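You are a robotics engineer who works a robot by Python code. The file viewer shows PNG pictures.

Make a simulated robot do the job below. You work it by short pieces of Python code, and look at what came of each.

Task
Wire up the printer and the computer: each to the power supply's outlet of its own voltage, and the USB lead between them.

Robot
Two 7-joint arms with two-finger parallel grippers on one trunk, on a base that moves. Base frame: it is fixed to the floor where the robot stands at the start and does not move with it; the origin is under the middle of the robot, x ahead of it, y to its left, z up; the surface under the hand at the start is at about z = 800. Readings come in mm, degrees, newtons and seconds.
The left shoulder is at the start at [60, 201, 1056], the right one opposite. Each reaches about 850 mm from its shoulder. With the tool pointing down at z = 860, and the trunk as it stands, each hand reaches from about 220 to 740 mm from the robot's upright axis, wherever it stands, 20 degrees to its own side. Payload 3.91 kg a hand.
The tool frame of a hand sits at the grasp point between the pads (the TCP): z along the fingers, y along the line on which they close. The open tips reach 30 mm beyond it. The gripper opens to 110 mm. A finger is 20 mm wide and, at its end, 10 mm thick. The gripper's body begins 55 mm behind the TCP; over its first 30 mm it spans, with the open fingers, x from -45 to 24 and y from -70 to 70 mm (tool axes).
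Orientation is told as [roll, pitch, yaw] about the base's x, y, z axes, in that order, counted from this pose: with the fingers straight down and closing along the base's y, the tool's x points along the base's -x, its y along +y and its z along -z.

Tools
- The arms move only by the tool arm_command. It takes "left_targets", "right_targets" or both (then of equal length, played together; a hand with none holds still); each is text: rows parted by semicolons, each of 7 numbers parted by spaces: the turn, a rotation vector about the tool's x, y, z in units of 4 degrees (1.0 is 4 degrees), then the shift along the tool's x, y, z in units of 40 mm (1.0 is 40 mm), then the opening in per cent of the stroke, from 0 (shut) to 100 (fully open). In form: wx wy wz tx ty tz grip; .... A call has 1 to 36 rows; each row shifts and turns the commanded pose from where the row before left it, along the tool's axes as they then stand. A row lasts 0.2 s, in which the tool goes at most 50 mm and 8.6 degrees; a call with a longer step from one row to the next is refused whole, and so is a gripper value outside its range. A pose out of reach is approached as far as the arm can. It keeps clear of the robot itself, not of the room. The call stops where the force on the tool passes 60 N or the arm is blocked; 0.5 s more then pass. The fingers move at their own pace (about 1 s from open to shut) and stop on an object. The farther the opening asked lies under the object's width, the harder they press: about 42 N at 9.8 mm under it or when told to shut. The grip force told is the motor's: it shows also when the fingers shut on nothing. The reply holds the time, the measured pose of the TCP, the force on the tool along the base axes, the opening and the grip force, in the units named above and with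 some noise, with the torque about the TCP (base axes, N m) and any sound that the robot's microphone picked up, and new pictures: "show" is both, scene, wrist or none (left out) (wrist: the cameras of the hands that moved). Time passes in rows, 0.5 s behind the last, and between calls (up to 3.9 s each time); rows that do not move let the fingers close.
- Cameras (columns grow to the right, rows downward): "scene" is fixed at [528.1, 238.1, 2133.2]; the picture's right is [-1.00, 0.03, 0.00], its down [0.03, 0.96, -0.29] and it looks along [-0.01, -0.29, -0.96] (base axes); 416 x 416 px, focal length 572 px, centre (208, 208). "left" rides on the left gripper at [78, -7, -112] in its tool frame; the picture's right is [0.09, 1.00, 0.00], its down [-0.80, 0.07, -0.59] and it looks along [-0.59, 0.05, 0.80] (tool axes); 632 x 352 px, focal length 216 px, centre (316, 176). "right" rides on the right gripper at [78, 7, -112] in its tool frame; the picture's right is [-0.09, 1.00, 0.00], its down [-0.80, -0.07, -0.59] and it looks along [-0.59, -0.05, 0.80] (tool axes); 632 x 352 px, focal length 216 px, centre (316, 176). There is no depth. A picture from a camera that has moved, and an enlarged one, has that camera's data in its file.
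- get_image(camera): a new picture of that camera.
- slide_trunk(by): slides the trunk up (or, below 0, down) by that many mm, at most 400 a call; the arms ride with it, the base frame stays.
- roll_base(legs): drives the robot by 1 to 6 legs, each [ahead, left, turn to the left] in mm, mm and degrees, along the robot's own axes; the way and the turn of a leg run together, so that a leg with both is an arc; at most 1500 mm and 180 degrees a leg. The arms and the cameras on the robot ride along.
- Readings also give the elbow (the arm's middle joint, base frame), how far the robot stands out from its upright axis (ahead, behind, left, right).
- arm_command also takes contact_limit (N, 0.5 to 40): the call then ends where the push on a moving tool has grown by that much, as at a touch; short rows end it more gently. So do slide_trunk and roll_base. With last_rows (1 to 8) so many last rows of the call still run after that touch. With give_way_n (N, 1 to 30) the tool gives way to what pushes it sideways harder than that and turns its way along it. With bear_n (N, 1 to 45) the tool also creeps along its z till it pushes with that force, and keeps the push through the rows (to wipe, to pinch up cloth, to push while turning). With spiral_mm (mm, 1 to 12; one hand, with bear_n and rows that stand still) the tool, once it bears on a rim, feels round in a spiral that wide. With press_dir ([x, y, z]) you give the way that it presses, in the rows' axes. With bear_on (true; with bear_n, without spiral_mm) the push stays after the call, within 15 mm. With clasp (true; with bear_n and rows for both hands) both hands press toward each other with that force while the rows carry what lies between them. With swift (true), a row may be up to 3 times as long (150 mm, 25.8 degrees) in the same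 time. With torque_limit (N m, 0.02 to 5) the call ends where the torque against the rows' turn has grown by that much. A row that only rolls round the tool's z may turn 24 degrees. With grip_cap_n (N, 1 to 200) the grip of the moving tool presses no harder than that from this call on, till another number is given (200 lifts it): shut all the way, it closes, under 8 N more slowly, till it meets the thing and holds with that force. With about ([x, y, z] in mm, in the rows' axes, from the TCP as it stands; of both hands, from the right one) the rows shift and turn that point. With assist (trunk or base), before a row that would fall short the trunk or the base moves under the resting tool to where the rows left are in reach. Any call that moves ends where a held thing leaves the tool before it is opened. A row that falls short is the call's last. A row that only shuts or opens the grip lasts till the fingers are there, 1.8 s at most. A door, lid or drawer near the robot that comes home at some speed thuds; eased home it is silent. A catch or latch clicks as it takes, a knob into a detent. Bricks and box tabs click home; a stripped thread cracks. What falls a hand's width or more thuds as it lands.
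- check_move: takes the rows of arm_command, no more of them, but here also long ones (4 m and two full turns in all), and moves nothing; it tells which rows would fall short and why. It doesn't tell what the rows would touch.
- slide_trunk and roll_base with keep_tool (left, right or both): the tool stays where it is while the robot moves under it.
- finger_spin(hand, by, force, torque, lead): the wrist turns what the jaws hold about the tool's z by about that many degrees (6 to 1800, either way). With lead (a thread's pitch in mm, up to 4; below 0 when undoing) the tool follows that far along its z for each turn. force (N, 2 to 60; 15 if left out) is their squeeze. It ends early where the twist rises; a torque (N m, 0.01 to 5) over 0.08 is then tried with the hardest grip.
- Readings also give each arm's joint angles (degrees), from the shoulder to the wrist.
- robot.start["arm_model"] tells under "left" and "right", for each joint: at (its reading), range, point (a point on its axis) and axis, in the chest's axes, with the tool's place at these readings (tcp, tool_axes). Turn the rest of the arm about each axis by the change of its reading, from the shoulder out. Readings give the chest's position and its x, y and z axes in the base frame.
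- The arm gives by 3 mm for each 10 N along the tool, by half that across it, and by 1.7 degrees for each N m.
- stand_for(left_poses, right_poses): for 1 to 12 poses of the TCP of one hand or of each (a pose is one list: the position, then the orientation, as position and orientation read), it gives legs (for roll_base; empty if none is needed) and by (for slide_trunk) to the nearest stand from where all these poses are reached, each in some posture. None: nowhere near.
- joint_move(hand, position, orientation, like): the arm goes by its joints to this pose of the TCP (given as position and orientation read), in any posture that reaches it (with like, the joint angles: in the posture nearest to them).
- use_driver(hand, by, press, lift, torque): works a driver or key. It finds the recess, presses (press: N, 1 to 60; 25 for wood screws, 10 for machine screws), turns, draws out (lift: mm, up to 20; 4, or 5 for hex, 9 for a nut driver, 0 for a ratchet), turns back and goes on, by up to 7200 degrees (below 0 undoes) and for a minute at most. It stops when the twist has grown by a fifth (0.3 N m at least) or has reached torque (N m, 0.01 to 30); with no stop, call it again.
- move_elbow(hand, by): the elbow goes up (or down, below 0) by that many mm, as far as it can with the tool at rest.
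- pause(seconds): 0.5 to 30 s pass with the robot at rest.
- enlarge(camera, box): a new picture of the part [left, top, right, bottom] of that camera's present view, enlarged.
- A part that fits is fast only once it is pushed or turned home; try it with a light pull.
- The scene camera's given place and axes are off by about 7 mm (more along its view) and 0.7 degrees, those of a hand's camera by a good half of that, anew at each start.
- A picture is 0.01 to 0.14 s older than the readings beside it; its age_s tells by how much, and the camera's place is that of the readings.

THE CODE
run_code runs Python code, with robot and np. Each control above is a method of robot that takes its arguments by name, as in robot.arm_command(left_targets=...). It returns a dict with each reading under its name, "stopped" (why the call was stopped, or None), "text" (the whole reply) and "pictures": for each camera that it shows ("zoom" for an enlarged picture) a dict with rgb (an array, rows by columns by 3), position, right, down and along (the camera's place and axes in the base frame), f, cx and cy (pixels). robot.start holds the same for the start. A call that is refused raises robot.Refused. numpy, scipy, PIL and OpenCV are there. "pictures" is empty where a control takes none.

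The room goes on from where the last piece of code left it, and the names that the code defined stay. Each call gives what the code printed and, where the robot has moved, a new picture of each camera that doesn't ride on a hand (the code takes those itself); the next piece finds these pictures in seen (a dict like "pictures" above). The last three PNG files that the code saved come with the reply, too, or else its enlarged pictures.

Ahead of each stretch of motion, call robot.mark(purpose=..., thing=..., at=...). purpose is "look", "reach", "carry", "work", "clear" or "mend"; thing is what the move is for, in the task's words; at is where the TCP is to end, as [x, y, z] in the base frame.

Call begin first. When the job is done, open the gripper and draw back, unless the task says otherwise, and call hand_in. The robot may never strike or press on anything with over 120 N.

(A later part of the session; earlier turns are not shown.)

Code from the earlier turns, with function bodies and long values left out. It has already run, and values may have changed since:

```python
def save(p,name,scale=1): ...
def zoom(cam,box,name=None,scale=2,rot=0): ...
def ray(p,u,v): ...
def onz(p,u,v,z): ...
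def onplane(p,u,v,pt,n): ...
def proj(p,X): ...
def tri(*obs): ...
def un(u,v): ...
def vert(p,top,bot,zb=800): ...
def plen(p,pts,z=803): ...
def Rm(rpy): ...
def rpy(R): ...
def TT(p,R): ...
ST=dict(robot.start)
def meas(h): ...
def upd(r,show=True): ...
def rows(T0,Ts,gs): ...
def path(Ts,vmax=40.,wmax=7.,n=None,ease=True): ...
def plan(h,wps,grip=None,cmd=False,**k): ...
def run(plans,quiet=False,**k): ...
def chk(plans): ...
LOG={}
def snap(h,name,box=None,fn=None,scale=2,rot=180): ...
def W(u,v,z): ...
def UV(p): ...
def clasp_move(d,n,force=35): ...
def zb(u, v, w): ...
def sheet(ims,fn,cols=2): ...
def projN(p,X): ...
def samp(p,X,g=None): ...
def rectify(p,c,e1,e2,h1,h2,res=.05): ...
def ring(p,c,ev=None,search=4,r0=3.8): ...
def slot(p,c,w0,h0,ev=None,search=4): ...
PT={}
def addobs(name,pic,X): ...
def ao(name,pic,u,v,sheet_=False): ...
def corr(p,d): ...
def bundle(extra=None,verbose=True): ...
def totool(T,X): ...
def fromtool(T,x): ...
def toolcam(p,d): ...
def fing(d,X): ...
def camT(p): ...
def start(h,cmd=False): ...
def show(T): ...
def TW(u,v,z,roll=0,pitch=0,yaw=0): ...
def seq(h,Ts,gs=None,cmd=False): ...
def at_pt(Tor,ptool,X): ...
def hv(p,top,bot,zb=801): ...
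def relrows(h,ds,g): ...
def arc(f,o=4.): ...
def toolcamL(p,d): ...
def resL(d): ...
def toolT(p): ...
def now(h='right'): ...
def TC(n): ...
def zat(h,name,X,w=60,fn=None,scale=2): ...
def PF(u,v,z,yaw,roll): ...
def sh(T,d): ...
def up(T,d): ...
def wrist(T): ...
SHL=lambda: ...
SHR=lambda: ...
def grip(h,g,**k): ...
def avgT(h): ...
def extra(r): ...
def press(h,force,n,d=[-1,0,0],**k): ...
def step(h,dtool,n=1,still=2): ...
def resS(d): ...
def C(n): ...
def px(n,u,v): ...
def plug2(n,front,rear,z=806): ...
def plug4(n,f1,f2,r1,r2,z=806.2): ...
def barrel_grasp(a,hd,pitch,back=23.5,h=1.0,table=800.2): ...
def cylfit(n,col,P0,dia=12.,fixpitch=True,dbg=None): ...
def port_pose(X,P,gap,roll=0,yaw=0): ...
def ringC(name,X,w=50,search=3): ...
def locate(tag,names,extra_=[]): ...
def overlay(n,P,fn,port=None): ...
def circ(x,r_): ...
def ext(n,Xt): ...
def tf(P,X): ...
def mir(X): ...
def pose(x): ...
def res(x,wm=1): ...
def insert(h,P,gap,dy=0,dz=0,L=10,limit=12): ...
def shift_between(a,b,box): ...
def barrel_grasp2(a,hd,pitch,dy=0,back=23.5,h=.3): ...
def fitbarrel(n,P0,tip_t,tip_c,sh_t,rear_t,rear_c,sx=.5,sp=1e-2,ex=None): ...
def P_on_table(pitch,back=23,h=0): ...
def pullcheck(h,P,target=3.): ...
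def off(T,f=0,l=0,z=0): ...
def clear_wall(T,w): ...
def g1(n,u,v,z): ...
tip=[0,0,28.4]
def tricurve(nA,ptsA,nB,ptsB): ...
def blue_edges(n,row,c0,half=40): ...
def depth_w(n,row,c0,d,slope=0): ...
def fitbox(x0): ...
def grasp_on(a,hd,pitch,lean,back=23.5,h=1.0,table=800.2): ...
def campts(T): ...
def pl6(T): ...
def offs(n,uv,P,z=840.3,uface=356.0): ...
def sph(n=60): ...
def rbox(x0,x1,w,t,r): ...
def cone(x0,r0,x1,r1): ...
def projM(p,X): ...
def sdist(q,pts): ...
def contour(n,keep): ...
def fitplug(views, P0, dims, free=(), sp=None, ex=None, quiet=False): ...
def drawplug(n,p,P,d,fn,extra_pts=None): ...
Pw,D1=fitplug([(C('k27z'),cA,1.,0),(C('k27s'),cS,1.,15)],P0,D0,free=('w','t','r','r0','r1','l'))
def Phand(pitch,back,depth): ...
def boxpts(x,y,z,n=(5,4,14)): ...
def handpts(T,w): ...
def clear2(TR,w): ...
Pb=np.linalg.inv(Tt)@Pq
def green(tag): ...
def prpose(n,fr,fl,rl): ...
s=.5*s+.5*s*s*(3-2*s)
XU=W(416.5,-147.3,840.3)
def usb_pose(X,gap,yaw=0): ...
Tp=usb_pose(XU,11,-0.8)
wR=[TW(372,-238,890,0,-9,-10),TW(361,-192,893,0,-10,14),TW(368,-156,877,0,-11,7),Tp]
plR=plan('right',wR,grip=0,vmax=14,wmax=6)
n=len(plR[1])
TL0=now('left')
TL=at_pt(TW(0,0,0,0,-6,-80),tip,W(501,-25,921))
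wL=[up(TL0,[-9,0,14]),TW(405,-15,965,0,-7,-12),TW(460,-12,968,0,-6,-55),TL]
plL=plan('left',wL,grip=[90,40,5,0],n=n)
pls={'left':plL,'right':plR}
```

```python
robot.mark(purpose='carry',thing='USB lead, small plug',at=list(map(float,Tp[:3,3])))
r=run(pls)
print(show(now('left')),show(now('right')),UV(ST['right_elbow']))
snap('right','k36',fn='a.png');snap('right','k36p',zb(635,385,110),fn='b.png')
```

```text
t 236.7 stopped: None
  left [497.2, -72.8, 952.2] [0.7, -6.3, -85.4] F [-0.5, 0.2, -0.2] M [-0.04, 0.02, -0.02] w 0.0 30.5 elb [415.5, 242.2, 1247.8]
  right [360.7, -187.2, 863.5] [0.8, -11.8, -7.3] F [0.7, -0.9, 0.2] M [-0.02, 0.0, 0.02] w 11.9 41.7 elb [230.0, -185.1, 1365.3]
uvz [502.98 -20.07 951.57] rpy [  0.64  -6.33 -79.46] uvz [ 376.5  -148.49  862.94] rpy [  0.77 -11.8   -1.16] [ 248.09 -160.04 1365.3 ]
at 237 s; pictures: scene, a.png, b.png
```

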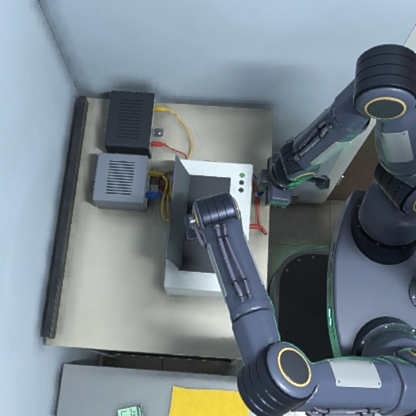

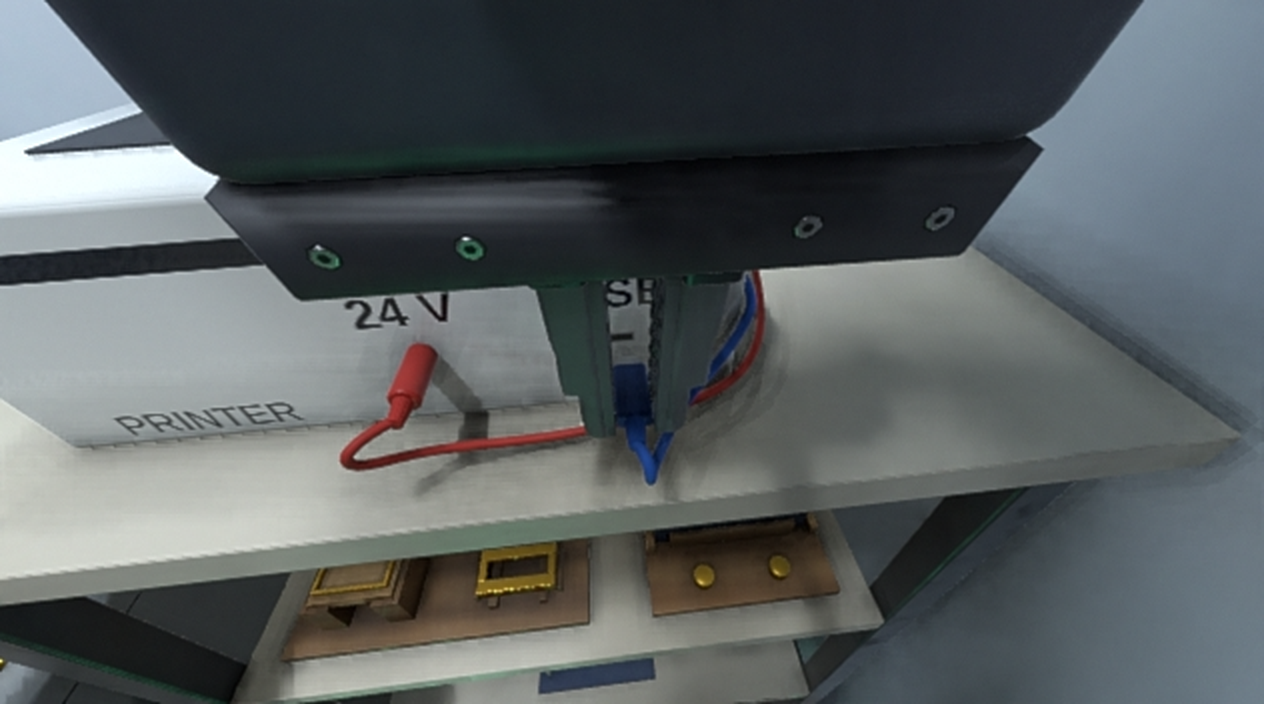

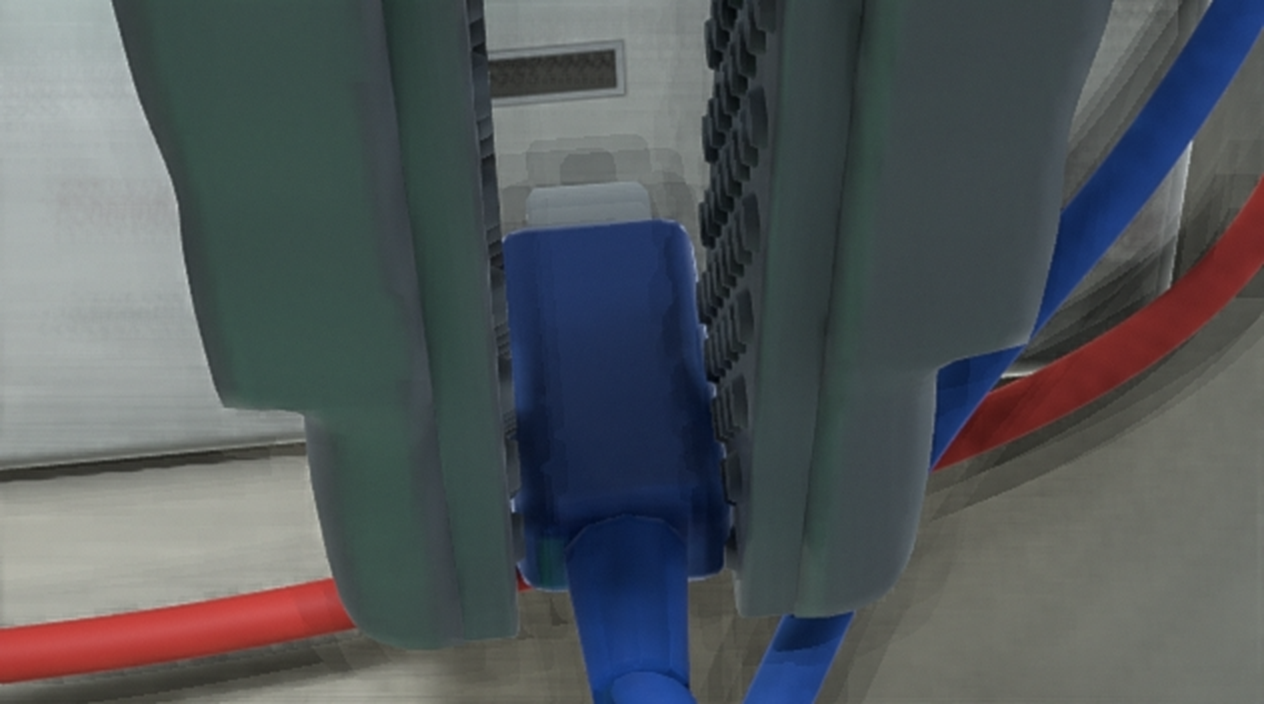

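```python
TLn=now('left')
robot.mark(purpose='work',thing='printer',at=list(map(float,up(TLn,[0,0,-10])[:3,3])))
r=run({'left':relrows('left',[W(0,0,-d) for d in (3,6,8,10,12,14,16)],0)},contact_limit=5,quiet=True)
dv=TLn[:3,:3].T@np.array([0,0,-1.])
r=press('left',26,5,d=dv,bear_on=True)
snap('right','k37p',zb(630,362,60),fn='b.png')
q=[UV(onplane(C('k35u'),*un(*a),W(417,-147,0),W(1,-.012,0))) for a in[(243,442),(738,161),(873,217),(401,493),(299,434),(730,187),(826,227),(405,469)]]
print(np.round(q,2))
snap('right','k37w',fn='a.png')
```

```text
moved [-0.2  -0.02 -0.1 ] F [-1.6   1.84 25.9 ] mean [-1.24, 1.45, 19.29] M [0.22, 0.1, -0.01] ['stops so far: 1, the hardest at 66 N']
[[ 417.06 -141.61  844.41]
 [ 416.94 -152.4   844.32]
 [ 416.94 -152.41  839.21]
 [ 417.07 -141.58  839.21]
 [ 417.06 -142.22  843.55]
 [ 416.94 -151.72  843.53]
 [ 416.94 -151.71  839.89]
 [ 417.06 -142.19  840.02]]
at 240 s; pictures: scene, b.png, a.png
```

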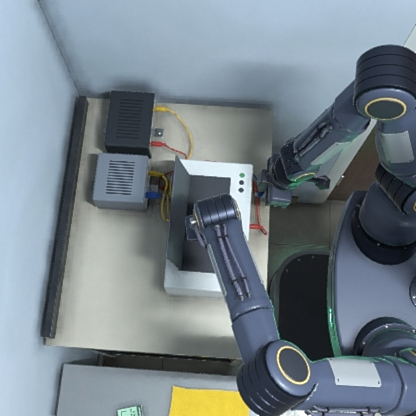

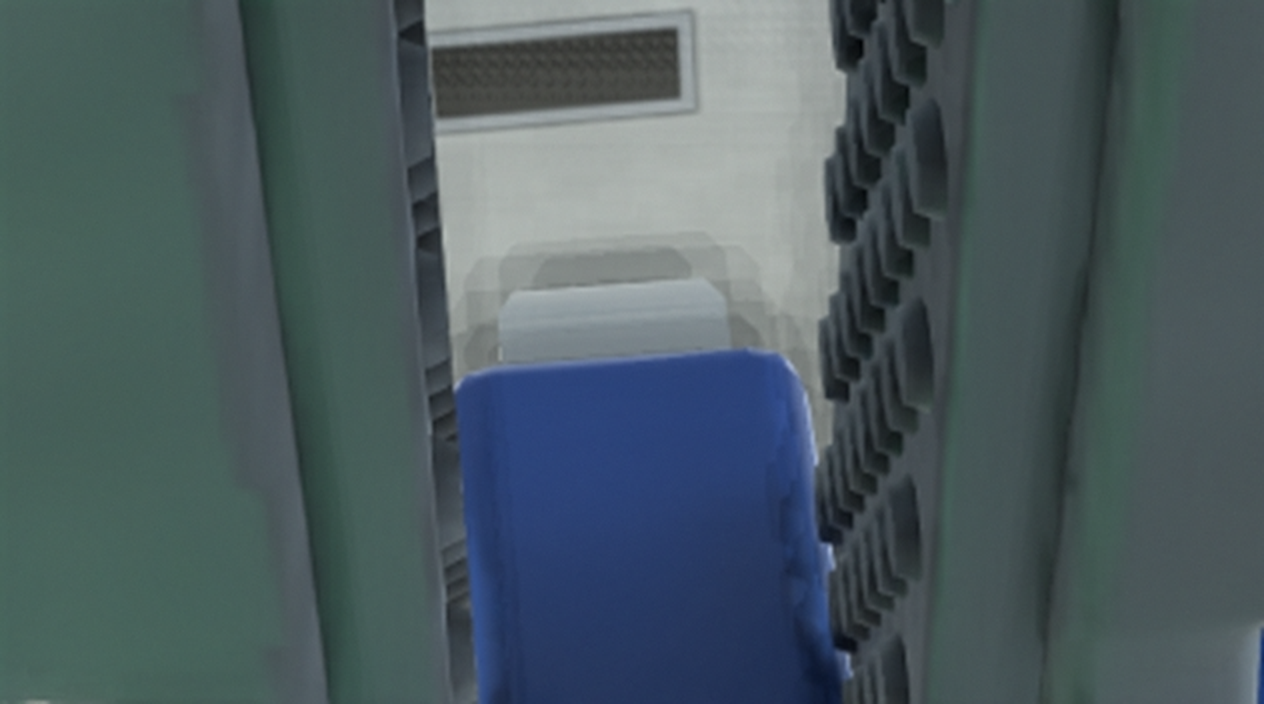

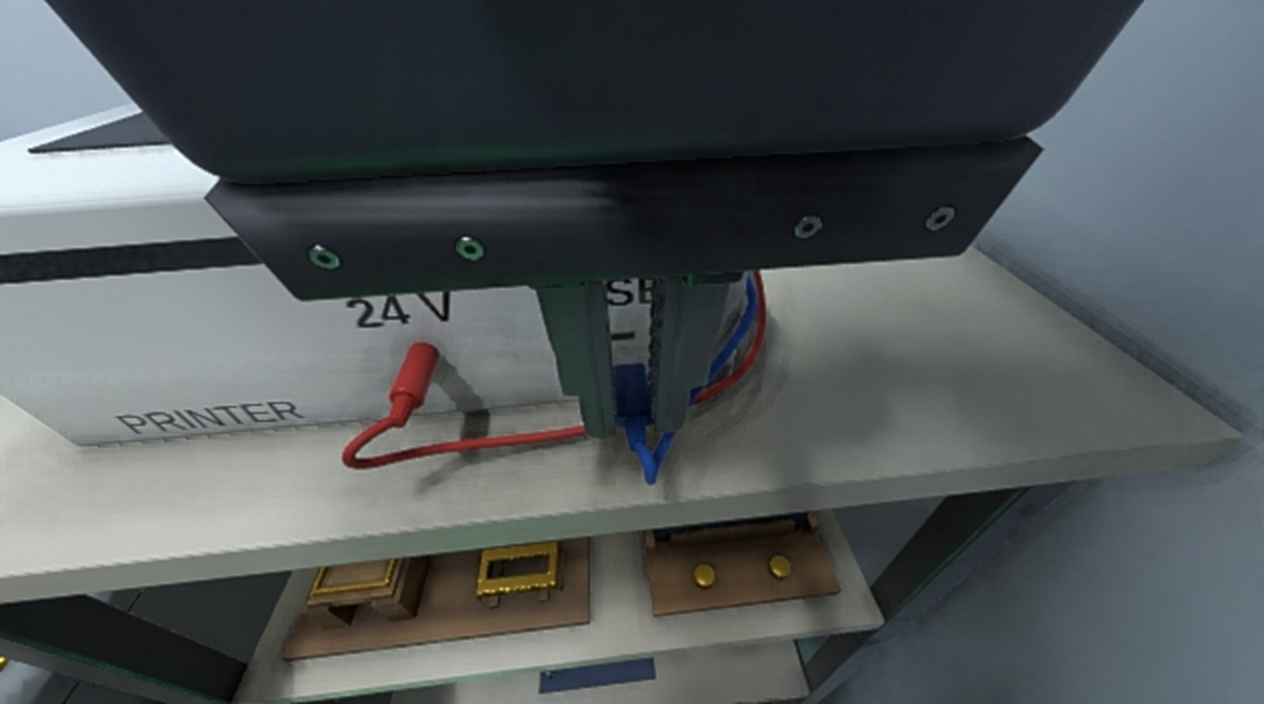

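```python
a,b=offs('k37p',(680,63),Pb,z=840.3,uface=417)
X,e=tri((C('k37p'),*un(680,63)),(C('k35u'),*un(778,207)));print('tri',UV(X),e)
q=[g1('k37w',*a_,800.2) for a_ in[(82,446),(570,398)]];d=q[0]-q[1];print(q,np.degrees(np.arctan2(-d[0],d[1])))
PP=toolT(LOG['k37p'])@Pb
face=lambda n,uv,x: totool(PP,onplane(C(n),*un(*uv),fromtool(PP,[x,0,0]),PP[:3,0]))
print('slot top edge',face('k37p',(435,47),a[0]),face('k37p',(678,27),a[0]))
print('slot bottom edge',face('k37p',(440,118),a[0]),face('k37p',(680,99),a[0]))
top=lambda uv,z: totool(PP,onplane(C('k37p'),*un(*uv),fromtool(PP,[0,0,z]),PP[:3,2]))
print('tip',top((516,292),1.25),top((708,279),1.25),top((501,345),.6),top((730,330),.6),'shoulder',top((490,367),3.4),top((745,349),3.4))
print('plug axes',UV(PP[:3,0]),UV(PP[:3,1]),UV(PP[:3,3]))
drawplug('k37p',C('k37p'),PP,D1,'a.png')
```

```text
by z [19.27 -4.28  0.09] [ 416.6 -152.3  840.3] by u [19.67 -4.31 -0.25] [ 417.   -152.33  839.96] uvz [ 376.21 -147.88  862.79] rpy [  0.75 -11.83  -1.06] axis [ 1.   -0.01  0.  ]
tri [ 416.4  -152.02  841.33] [0.7148219728181253, 0.7148219728181642]
[array([424.3, 102. , 800.2]), array([ 423. , -120.4,  800.2])] -0.33490856591804824
slot top edge [19.27  5.11  2.  ] [19.27 -4.27  1.89]
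slot bottom edge [19.27  5.18 -1.57] [19.27 -4.21 -1.73]
tip [5.76 3.   1.25] [ 5.49 -3.99  1.25] [3.73 3.73 0.6 ] [ 3.37 -4.55  0.6 ] shoulder [-0.34  4.22  3.4 ] [-0.66 -4.73  3.4 ]
plug axes [ 1.   -0.01  0.  ] [0.01 1.   0.  ] [ 397.36 -147.89  840.21]
at 240 s; pictures: a.png
```

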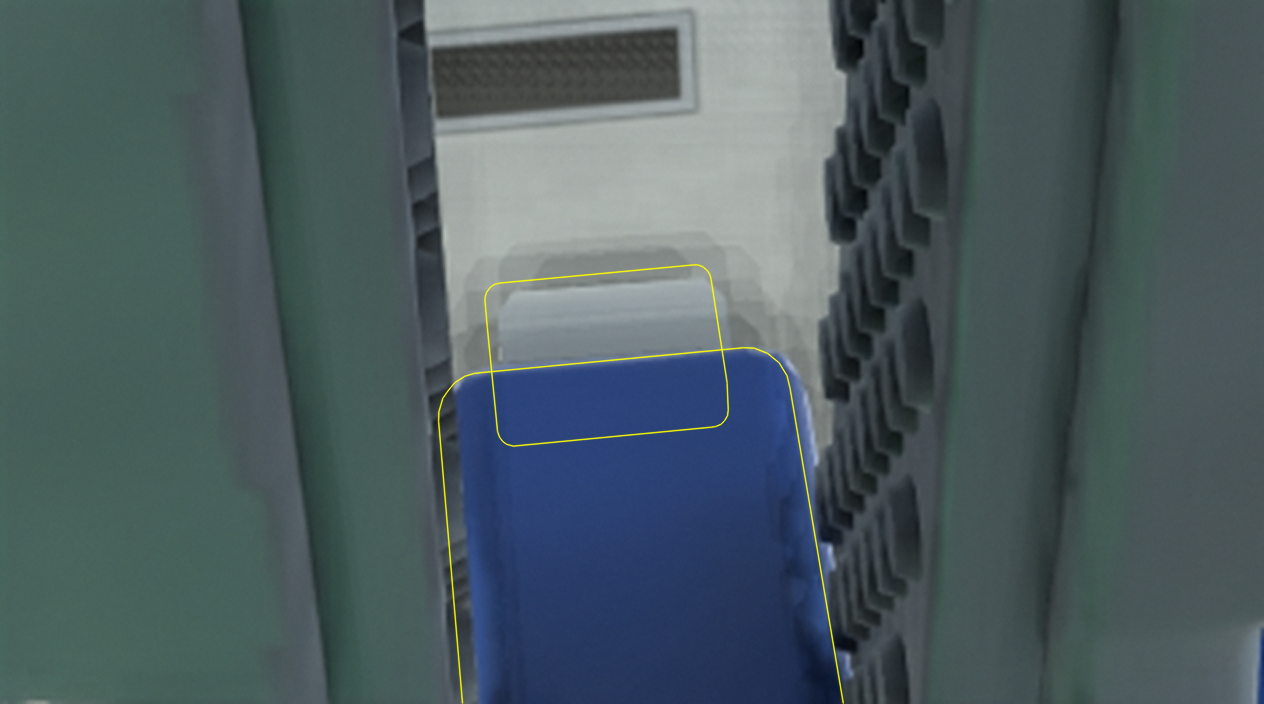

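```python
T0=now('right');ax,ay,az=Pb[:3,0],Pb[:3,1],Pb[:3,2]
robot.mark(purpose='work',thing='USB lead, small plug',at=list(map(float,sh(T0,ax*19.3+ay*.9)[:3,3])))
off=ay*.9+az*.2
r=run({'right':(T0,[sh(T0,ax*3+off*.5),sh(T0,ax*8+off),sh(T0,ax*10.5+off)],[0,0,0])},quiet=True)
snap('right','k38p',zb(630,362,60),fn='b.png');print(ST['right_contact_force'])
```

```text
[0.0, 0.3, 0.8]
at 241 s; pictures: scene, b.png
```

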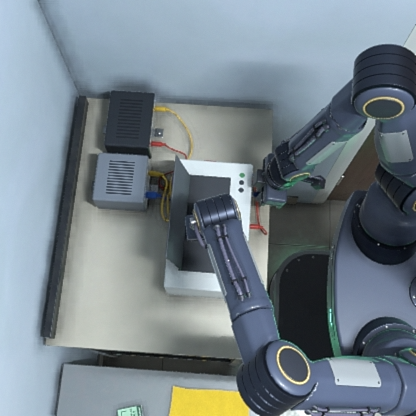

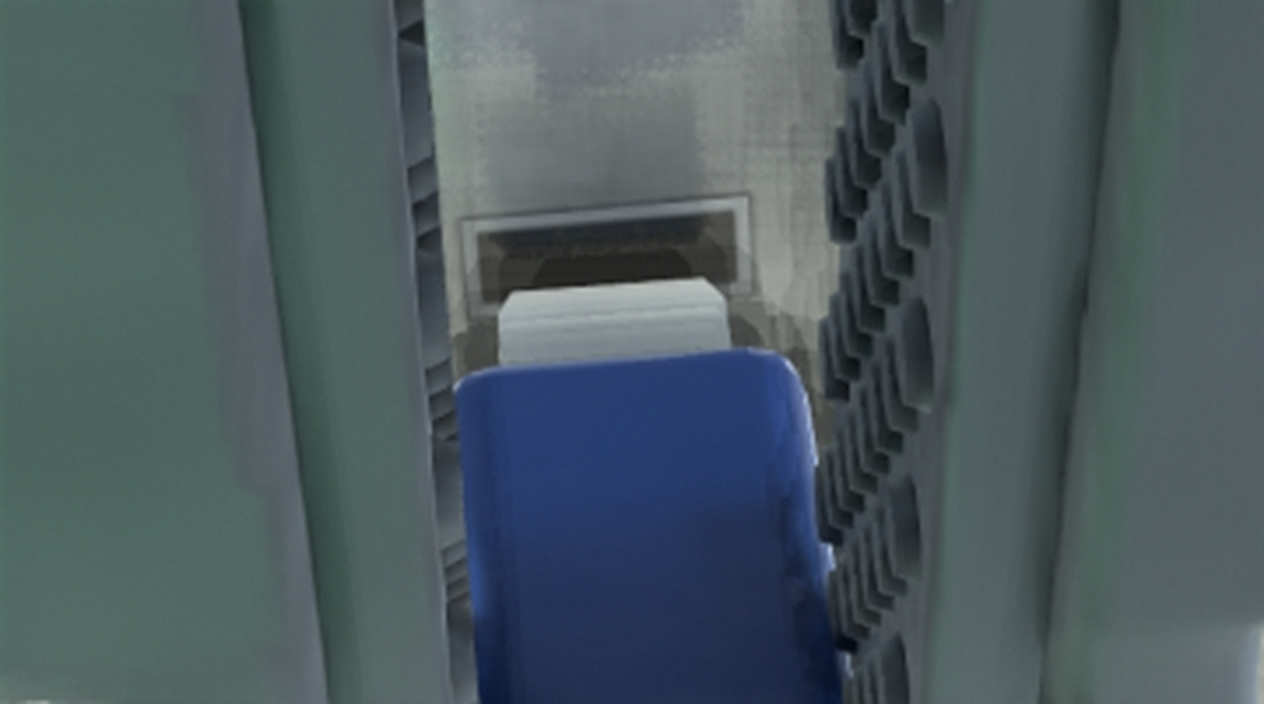

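```python
a,b=offs('k38p',(608,257),Pb,z=840.3,uface=416.6)
dy=float(np.clip(a[1]+.41,-.6,.6));dz=float(np.clip((a[2]+b[2])/2,-.6,.6));gap=float(a[0]-6.3);print(dy,dz,gap)
r=insert('right',Pb,gap,dy=dy,dz=dz,L=6.5,limit=14)
print(ST['left_contact_force'],ST['right_wrist_torque'])
snap('right','k39p',zb(630,375,80),fn='b.png')
```

```text
by z [ 8.69 -0.55 -0.11] [ 415.98 -147.36  840.3 ] by u [ 9.31 -0.58 -0.67] [ 416.6  -147.39  839.74] uvz [ 386.18 -146.71  863.03] rpy [  0.78 -11.74  -1.15] axis [ 1.   -0.01 -0.  ]
-0.13843669637325834 -0.3900352023430287 2.394344179605878
moved [ 8.71 -1.6   1.4 ] F [-9.52  1.61  0.5 ] w 11.9 ['heard: snap', 'stops so far: 1, the hardest at 66 N']
[-0.4, 2.3, 27.6] [0.02, 0.22, 0.04]
at 242 s; pictures: scene, b.png
```

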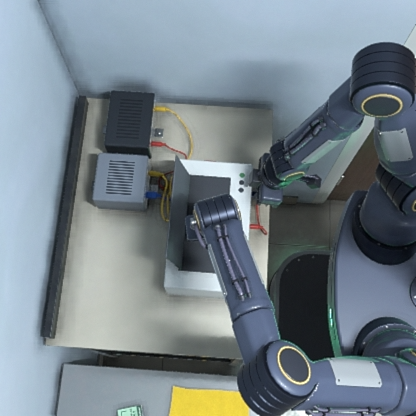

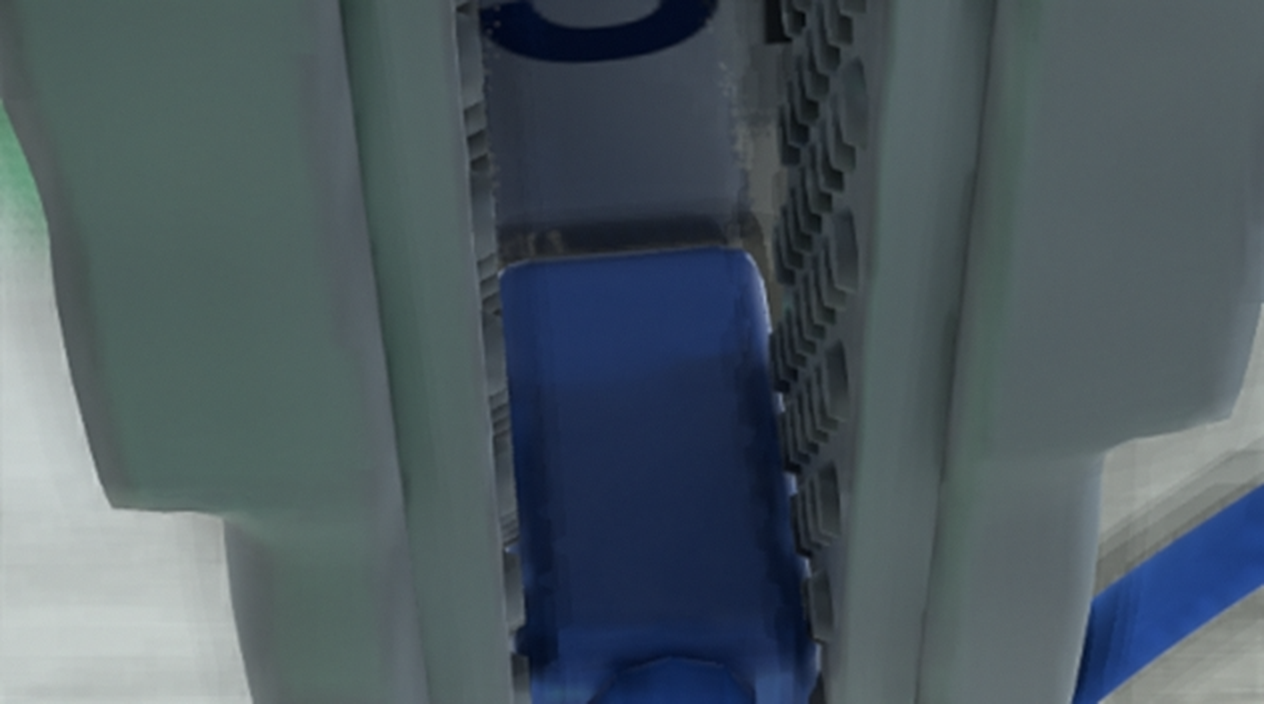

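```python
f=step('right',Pb[:3,0]*1.6,1,2)
snap('right','k40p',zb(630,375,80),fn='a.png')
f=pullcheck('right',Pb,2.5)
snap('right','k41p',zb(630,375,80),fn='b.png')
```

```text
moved [ 0.53 -0.25  0.1 ] F [-11.12   0.54   3.3 ] mean [-11.87   0.77   3.33] ['stops so far: 1, the hardest at 66 N']
moved [-0.31  0.07 -0.3 ] F [-1.84  0.31 -0.1 ] mean [-1.58  0.19  0.31] ['stops so far: 1, the hardest at 66 N']
moved [-0.1  -0.01 -0.1 ] F [2.06 0.52 0.3 ] mean [ 0.79 -0.18  0.23] ['stops so far: 1, the hardest at 66 N']
pull 0.7907943676777727
at 245 s; pictures: scene, a.png, b.png
```

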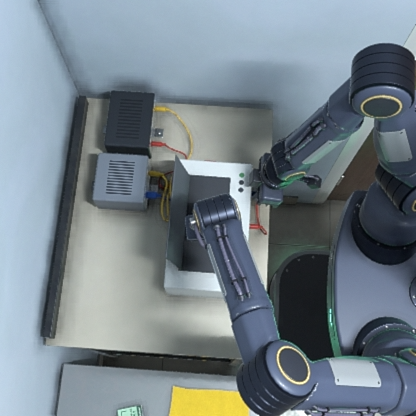

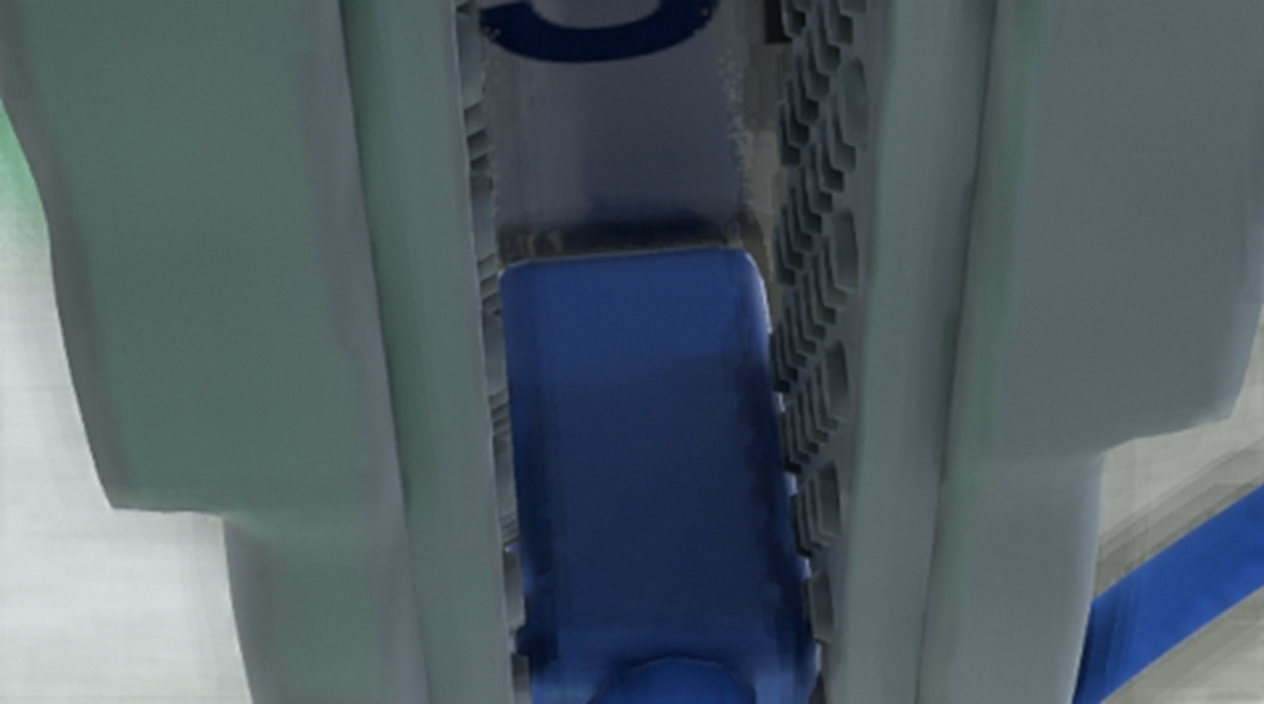

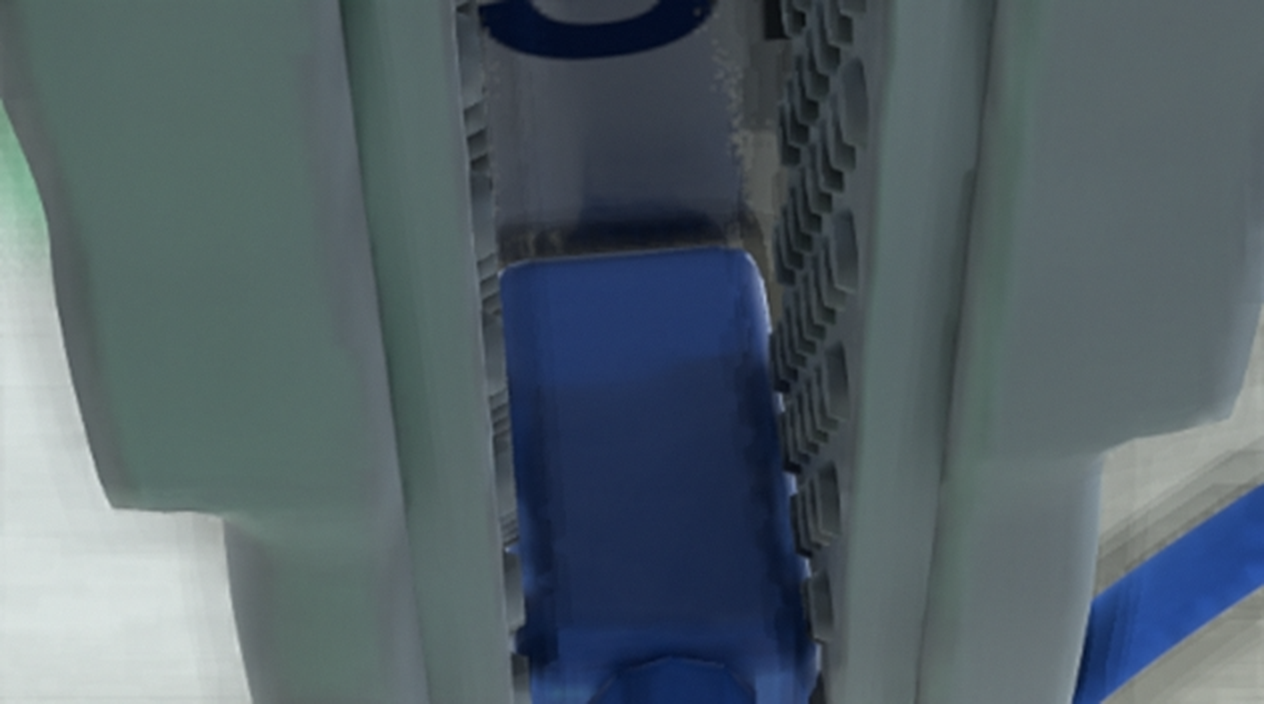

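```python
f=step('right',-Pb[:3,0]*1.2,1,3)
snap('right','k42p',zb(630,375,80),fn='b.png')
```

```text
moved [-0.1  -0.01 -0.1 ] F [ 5.87  0.62 -0.4 ] mean [ 5.25  0.27 -0.17] ['stops so far: 1, the hardest at 66 N']
at 246 s; pictures: scene, b.png
```

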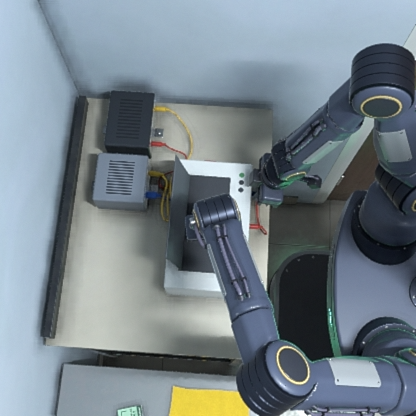

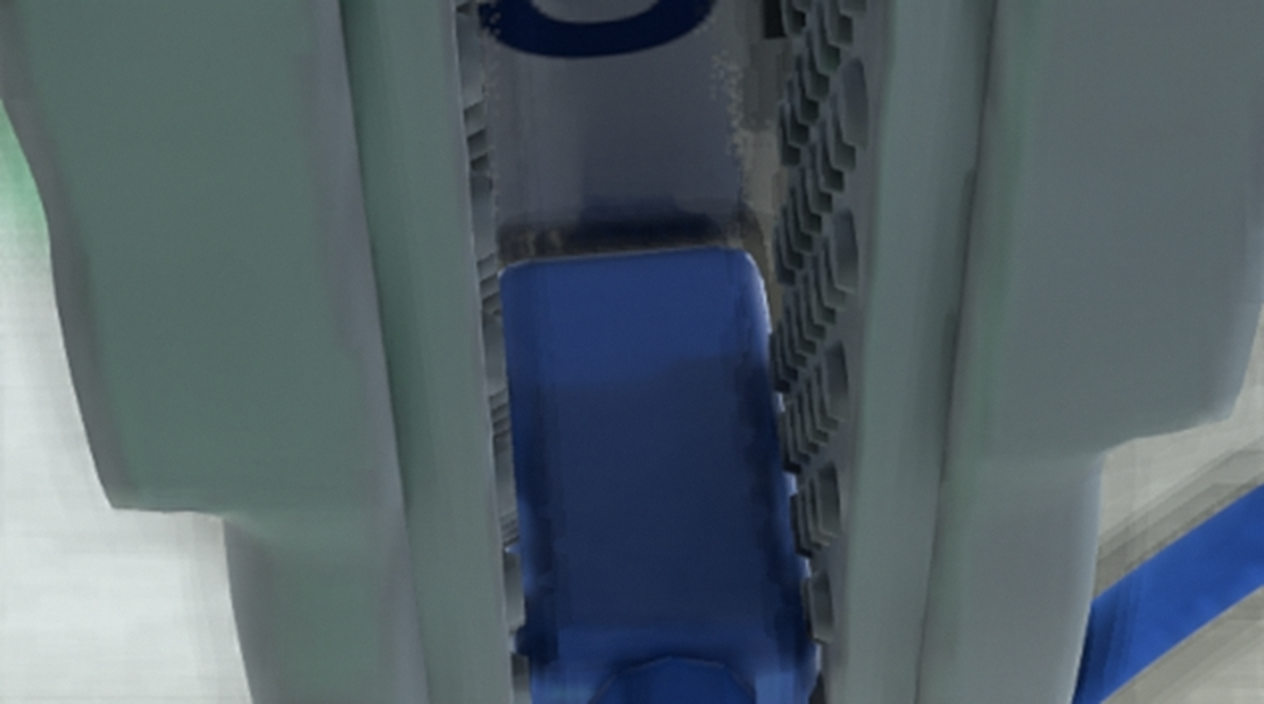

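```python
T0=now('right');TL0=now('left')
a0=sh(T0,Pb[:3,0]*1.8)
Re=TW(368,-165,955,0,-14,0)
_,TsR,_=plan('right',[up(a0,[-5,0,28]),Re],grip=20,n=10)
TsR=[a0,a0,a0]+list(TsR)
TLp=at_pt(TW(0,0,0,0,-8,-90.5),[-9.7,0,28.4],W(507,110,889))
wL=[up(TL0,[0,0,40]),TW(500,70,985,0,-7,-86),TW(505,128,965,0,-8,-90),TLp]
_,TsL,gL=plan('left',wL,grip=[0,40,70,70],n=12)
# the left hand's aim lies about 12 mm under the printer's top; add that to its way
TsL=[up(T,[0,0,12*min(1,(i+1)/2)]) for i,T in enumerate(TsL)]
TsL=[TL0]*3+TsL;gL=np.r_[0,0,0,gL];TsR+=[TsR[-1]]*(len(TsL)-len(TsR))
pls={'right':(T0,TsR,np.r_[0,np.full(len(TsR)-1,20.)]),'left':(TL0,TsL,gL)}
for T,g in zip(TsL[3:],gL[3:]): print(show(up(T,[0,0,-12])),round(g))
c=chk(pls)
```

```text
uvz [503.51 -22.17 944.48] rpy [  0.7   -6.45 -79.29] 0
uvz [503.51 -22.17 966.97] rpy [  0.7   -6.45 -79.29] 0
uvz [503.03 -13.14 983.53] rpy [  0.61  -6.49 -79.96] 9
uvz [501.83  11.42 984.38] rpy [  0.38  -6.6  -81.76] 20
uvz [500.8   36.   984.79] rpy [  0.18  -6.74 -83.55] 28
uvz [500.1   60.59 984.98] rpy [  0.03  -6.92 -85.33] 36
uvz [500.49  85.11 983.68] rpy [ -0.02  -7.2  -87.02] 47
uvz [502.32 108.95 978.01] rpy [ -0.02  -7.62 -88.56] 56
uvz [505.04 128.   964.62] rpy [ -0.    -8.   -90.01] 70
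uvz [506.42 127.15 940.09] rpy [ -0.   -8.  -90.4] 70
uvz [506.92 125.09 923.74] rpy [ -0.    -8.   -90.49] 70
uvz [507.12 123.56 915.77] rpy [ -0.   -8.  -90.5] 70
every row is in reach
at 246 s; pictures: scene
```

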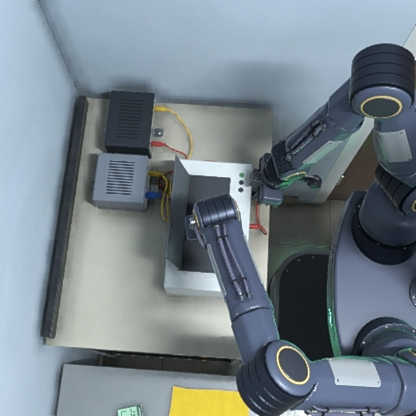

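```python
robot.mark(purpose='clear',thing='USB lead, small plug',at=list(map(float,Re[:3,3])))
r=run(pls)
TL0=now('left');print(show(TL0),UV(fromtool(TL0,[-9.7,0,28.4])),show(now('right')))
print('green',green('g3'))
snap('right','k43',fn='a.png');snap('left','k43l',fn='b.png');snap('scene','k43s',[130,130,290,310],fn='c.png',scale=2)
```

```text
t 249.8 stopped: None
  left [515.5, 70.9, 916.8] [-0.1, -8.0, -96.6] F [-0.9, 0.1, 1.2] M [0.0, 0.01, 0.0] w 77.4 0.1 elb [403.3, 361.0, 1246.2]
  right [348.9, -204.4, 956.4] [-0.1, -13.8, -6.0] F [-0.1, -0.5, 0.5] M [0.04, -0.02, 0.05] w 21.5 0.0 elb [86.8, -254.1, 1375.9]
uvz [506.54 124.17 915.81] rpy [ -0.11  -7.92 -90.63] [506.34 110.65 889.02] uvz [ 366.37 -164.6   955.  ] rpy [ -0.01 -13.72   0.05]
green (array([ 441.6, -167.1,  910.4]), 2246)
at 250 s; pictures: scene, a.png, b.png, c.png
```

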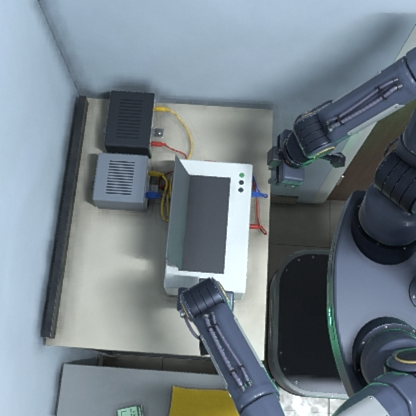

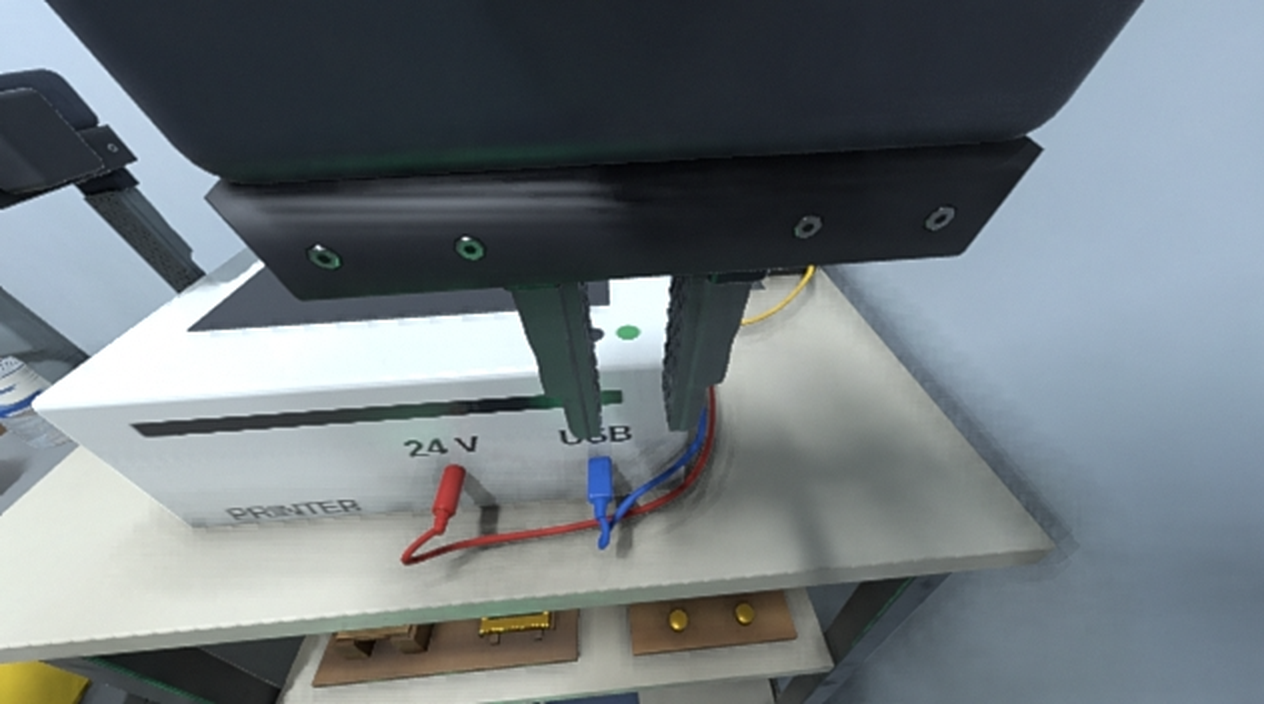

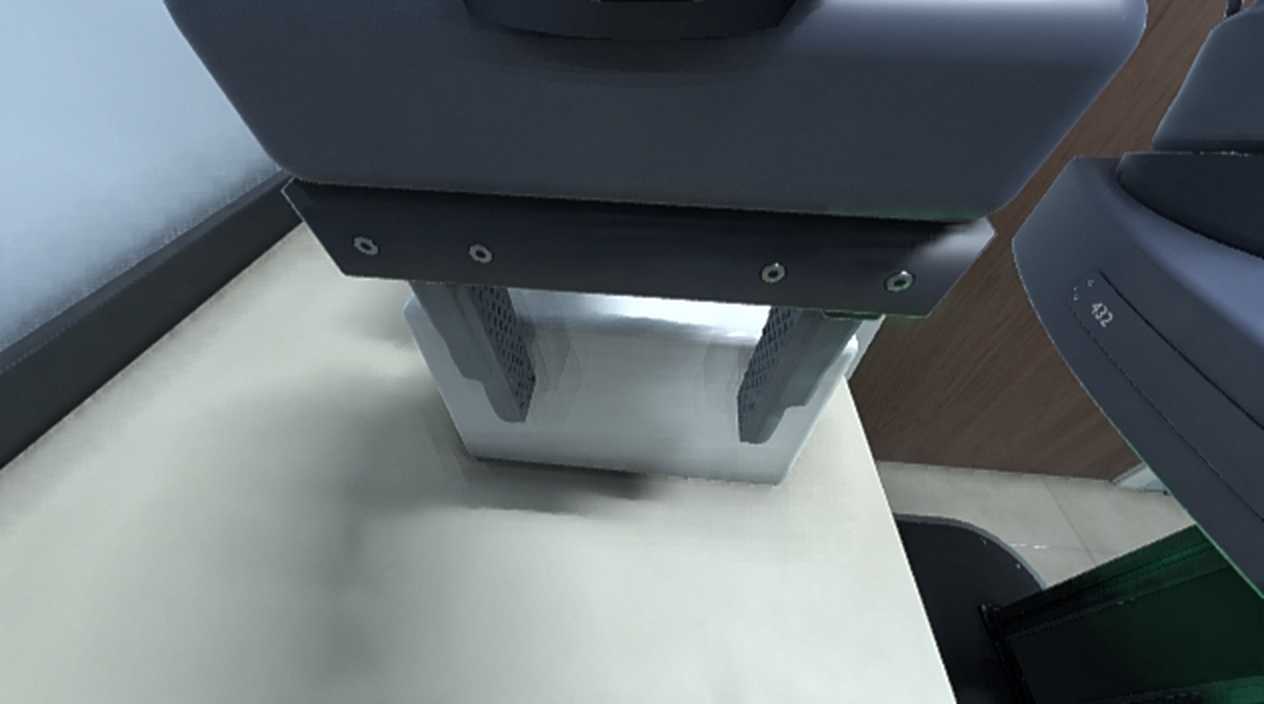

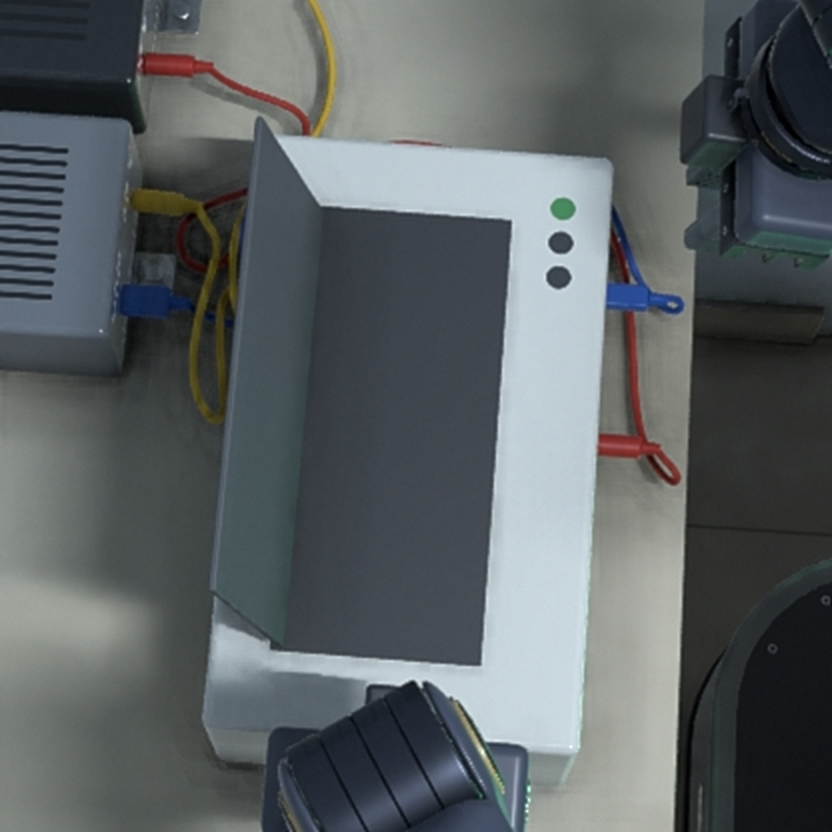

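```python
snap('right','k43b',zb(600,490,110))
robot.mark(purpose='work',thing='printer',at=list(map(float,up(TL0,[0,-34,0])[:3,3])))
r=run({'left':relrows('left',[W(0,-d,0) for d in (5,10,14,18,22,26,30,33,36)],70)},contact_limit=11)
GB=(441,-190);print('green',green('g4'))
snap('right','k44',fn='a.png');snap('scene','k44t',[135,130,205,230],fn='b.png',scale=2);snap('scene','k44s',[130,120,290,310],fn='c.png',scale=2)
```

```text
t 252.0 stopped: None
  left [512.8, 39.9, 915.5] [-0.2, -7.3, -96.1] F [1.5, 7.4, -0.6] M [0.23, -0.01, 0.12] w 77.4 0.0 elb [410.5, 332.5, 1244.1]
  right [348.8, -202.8, 956.0] [-0.1, -13.8, -6.0] F [-0.3, 0.2, -0.3] M [0.01, 0.02, 0.0] w 21.5 0.1 elb [86.8, -254.1, 1375.9]
green (array([ 442. , -189.6,  910.4]), 2181)
at 252 s; pictures: scene, a.png, b.png, c.png
```

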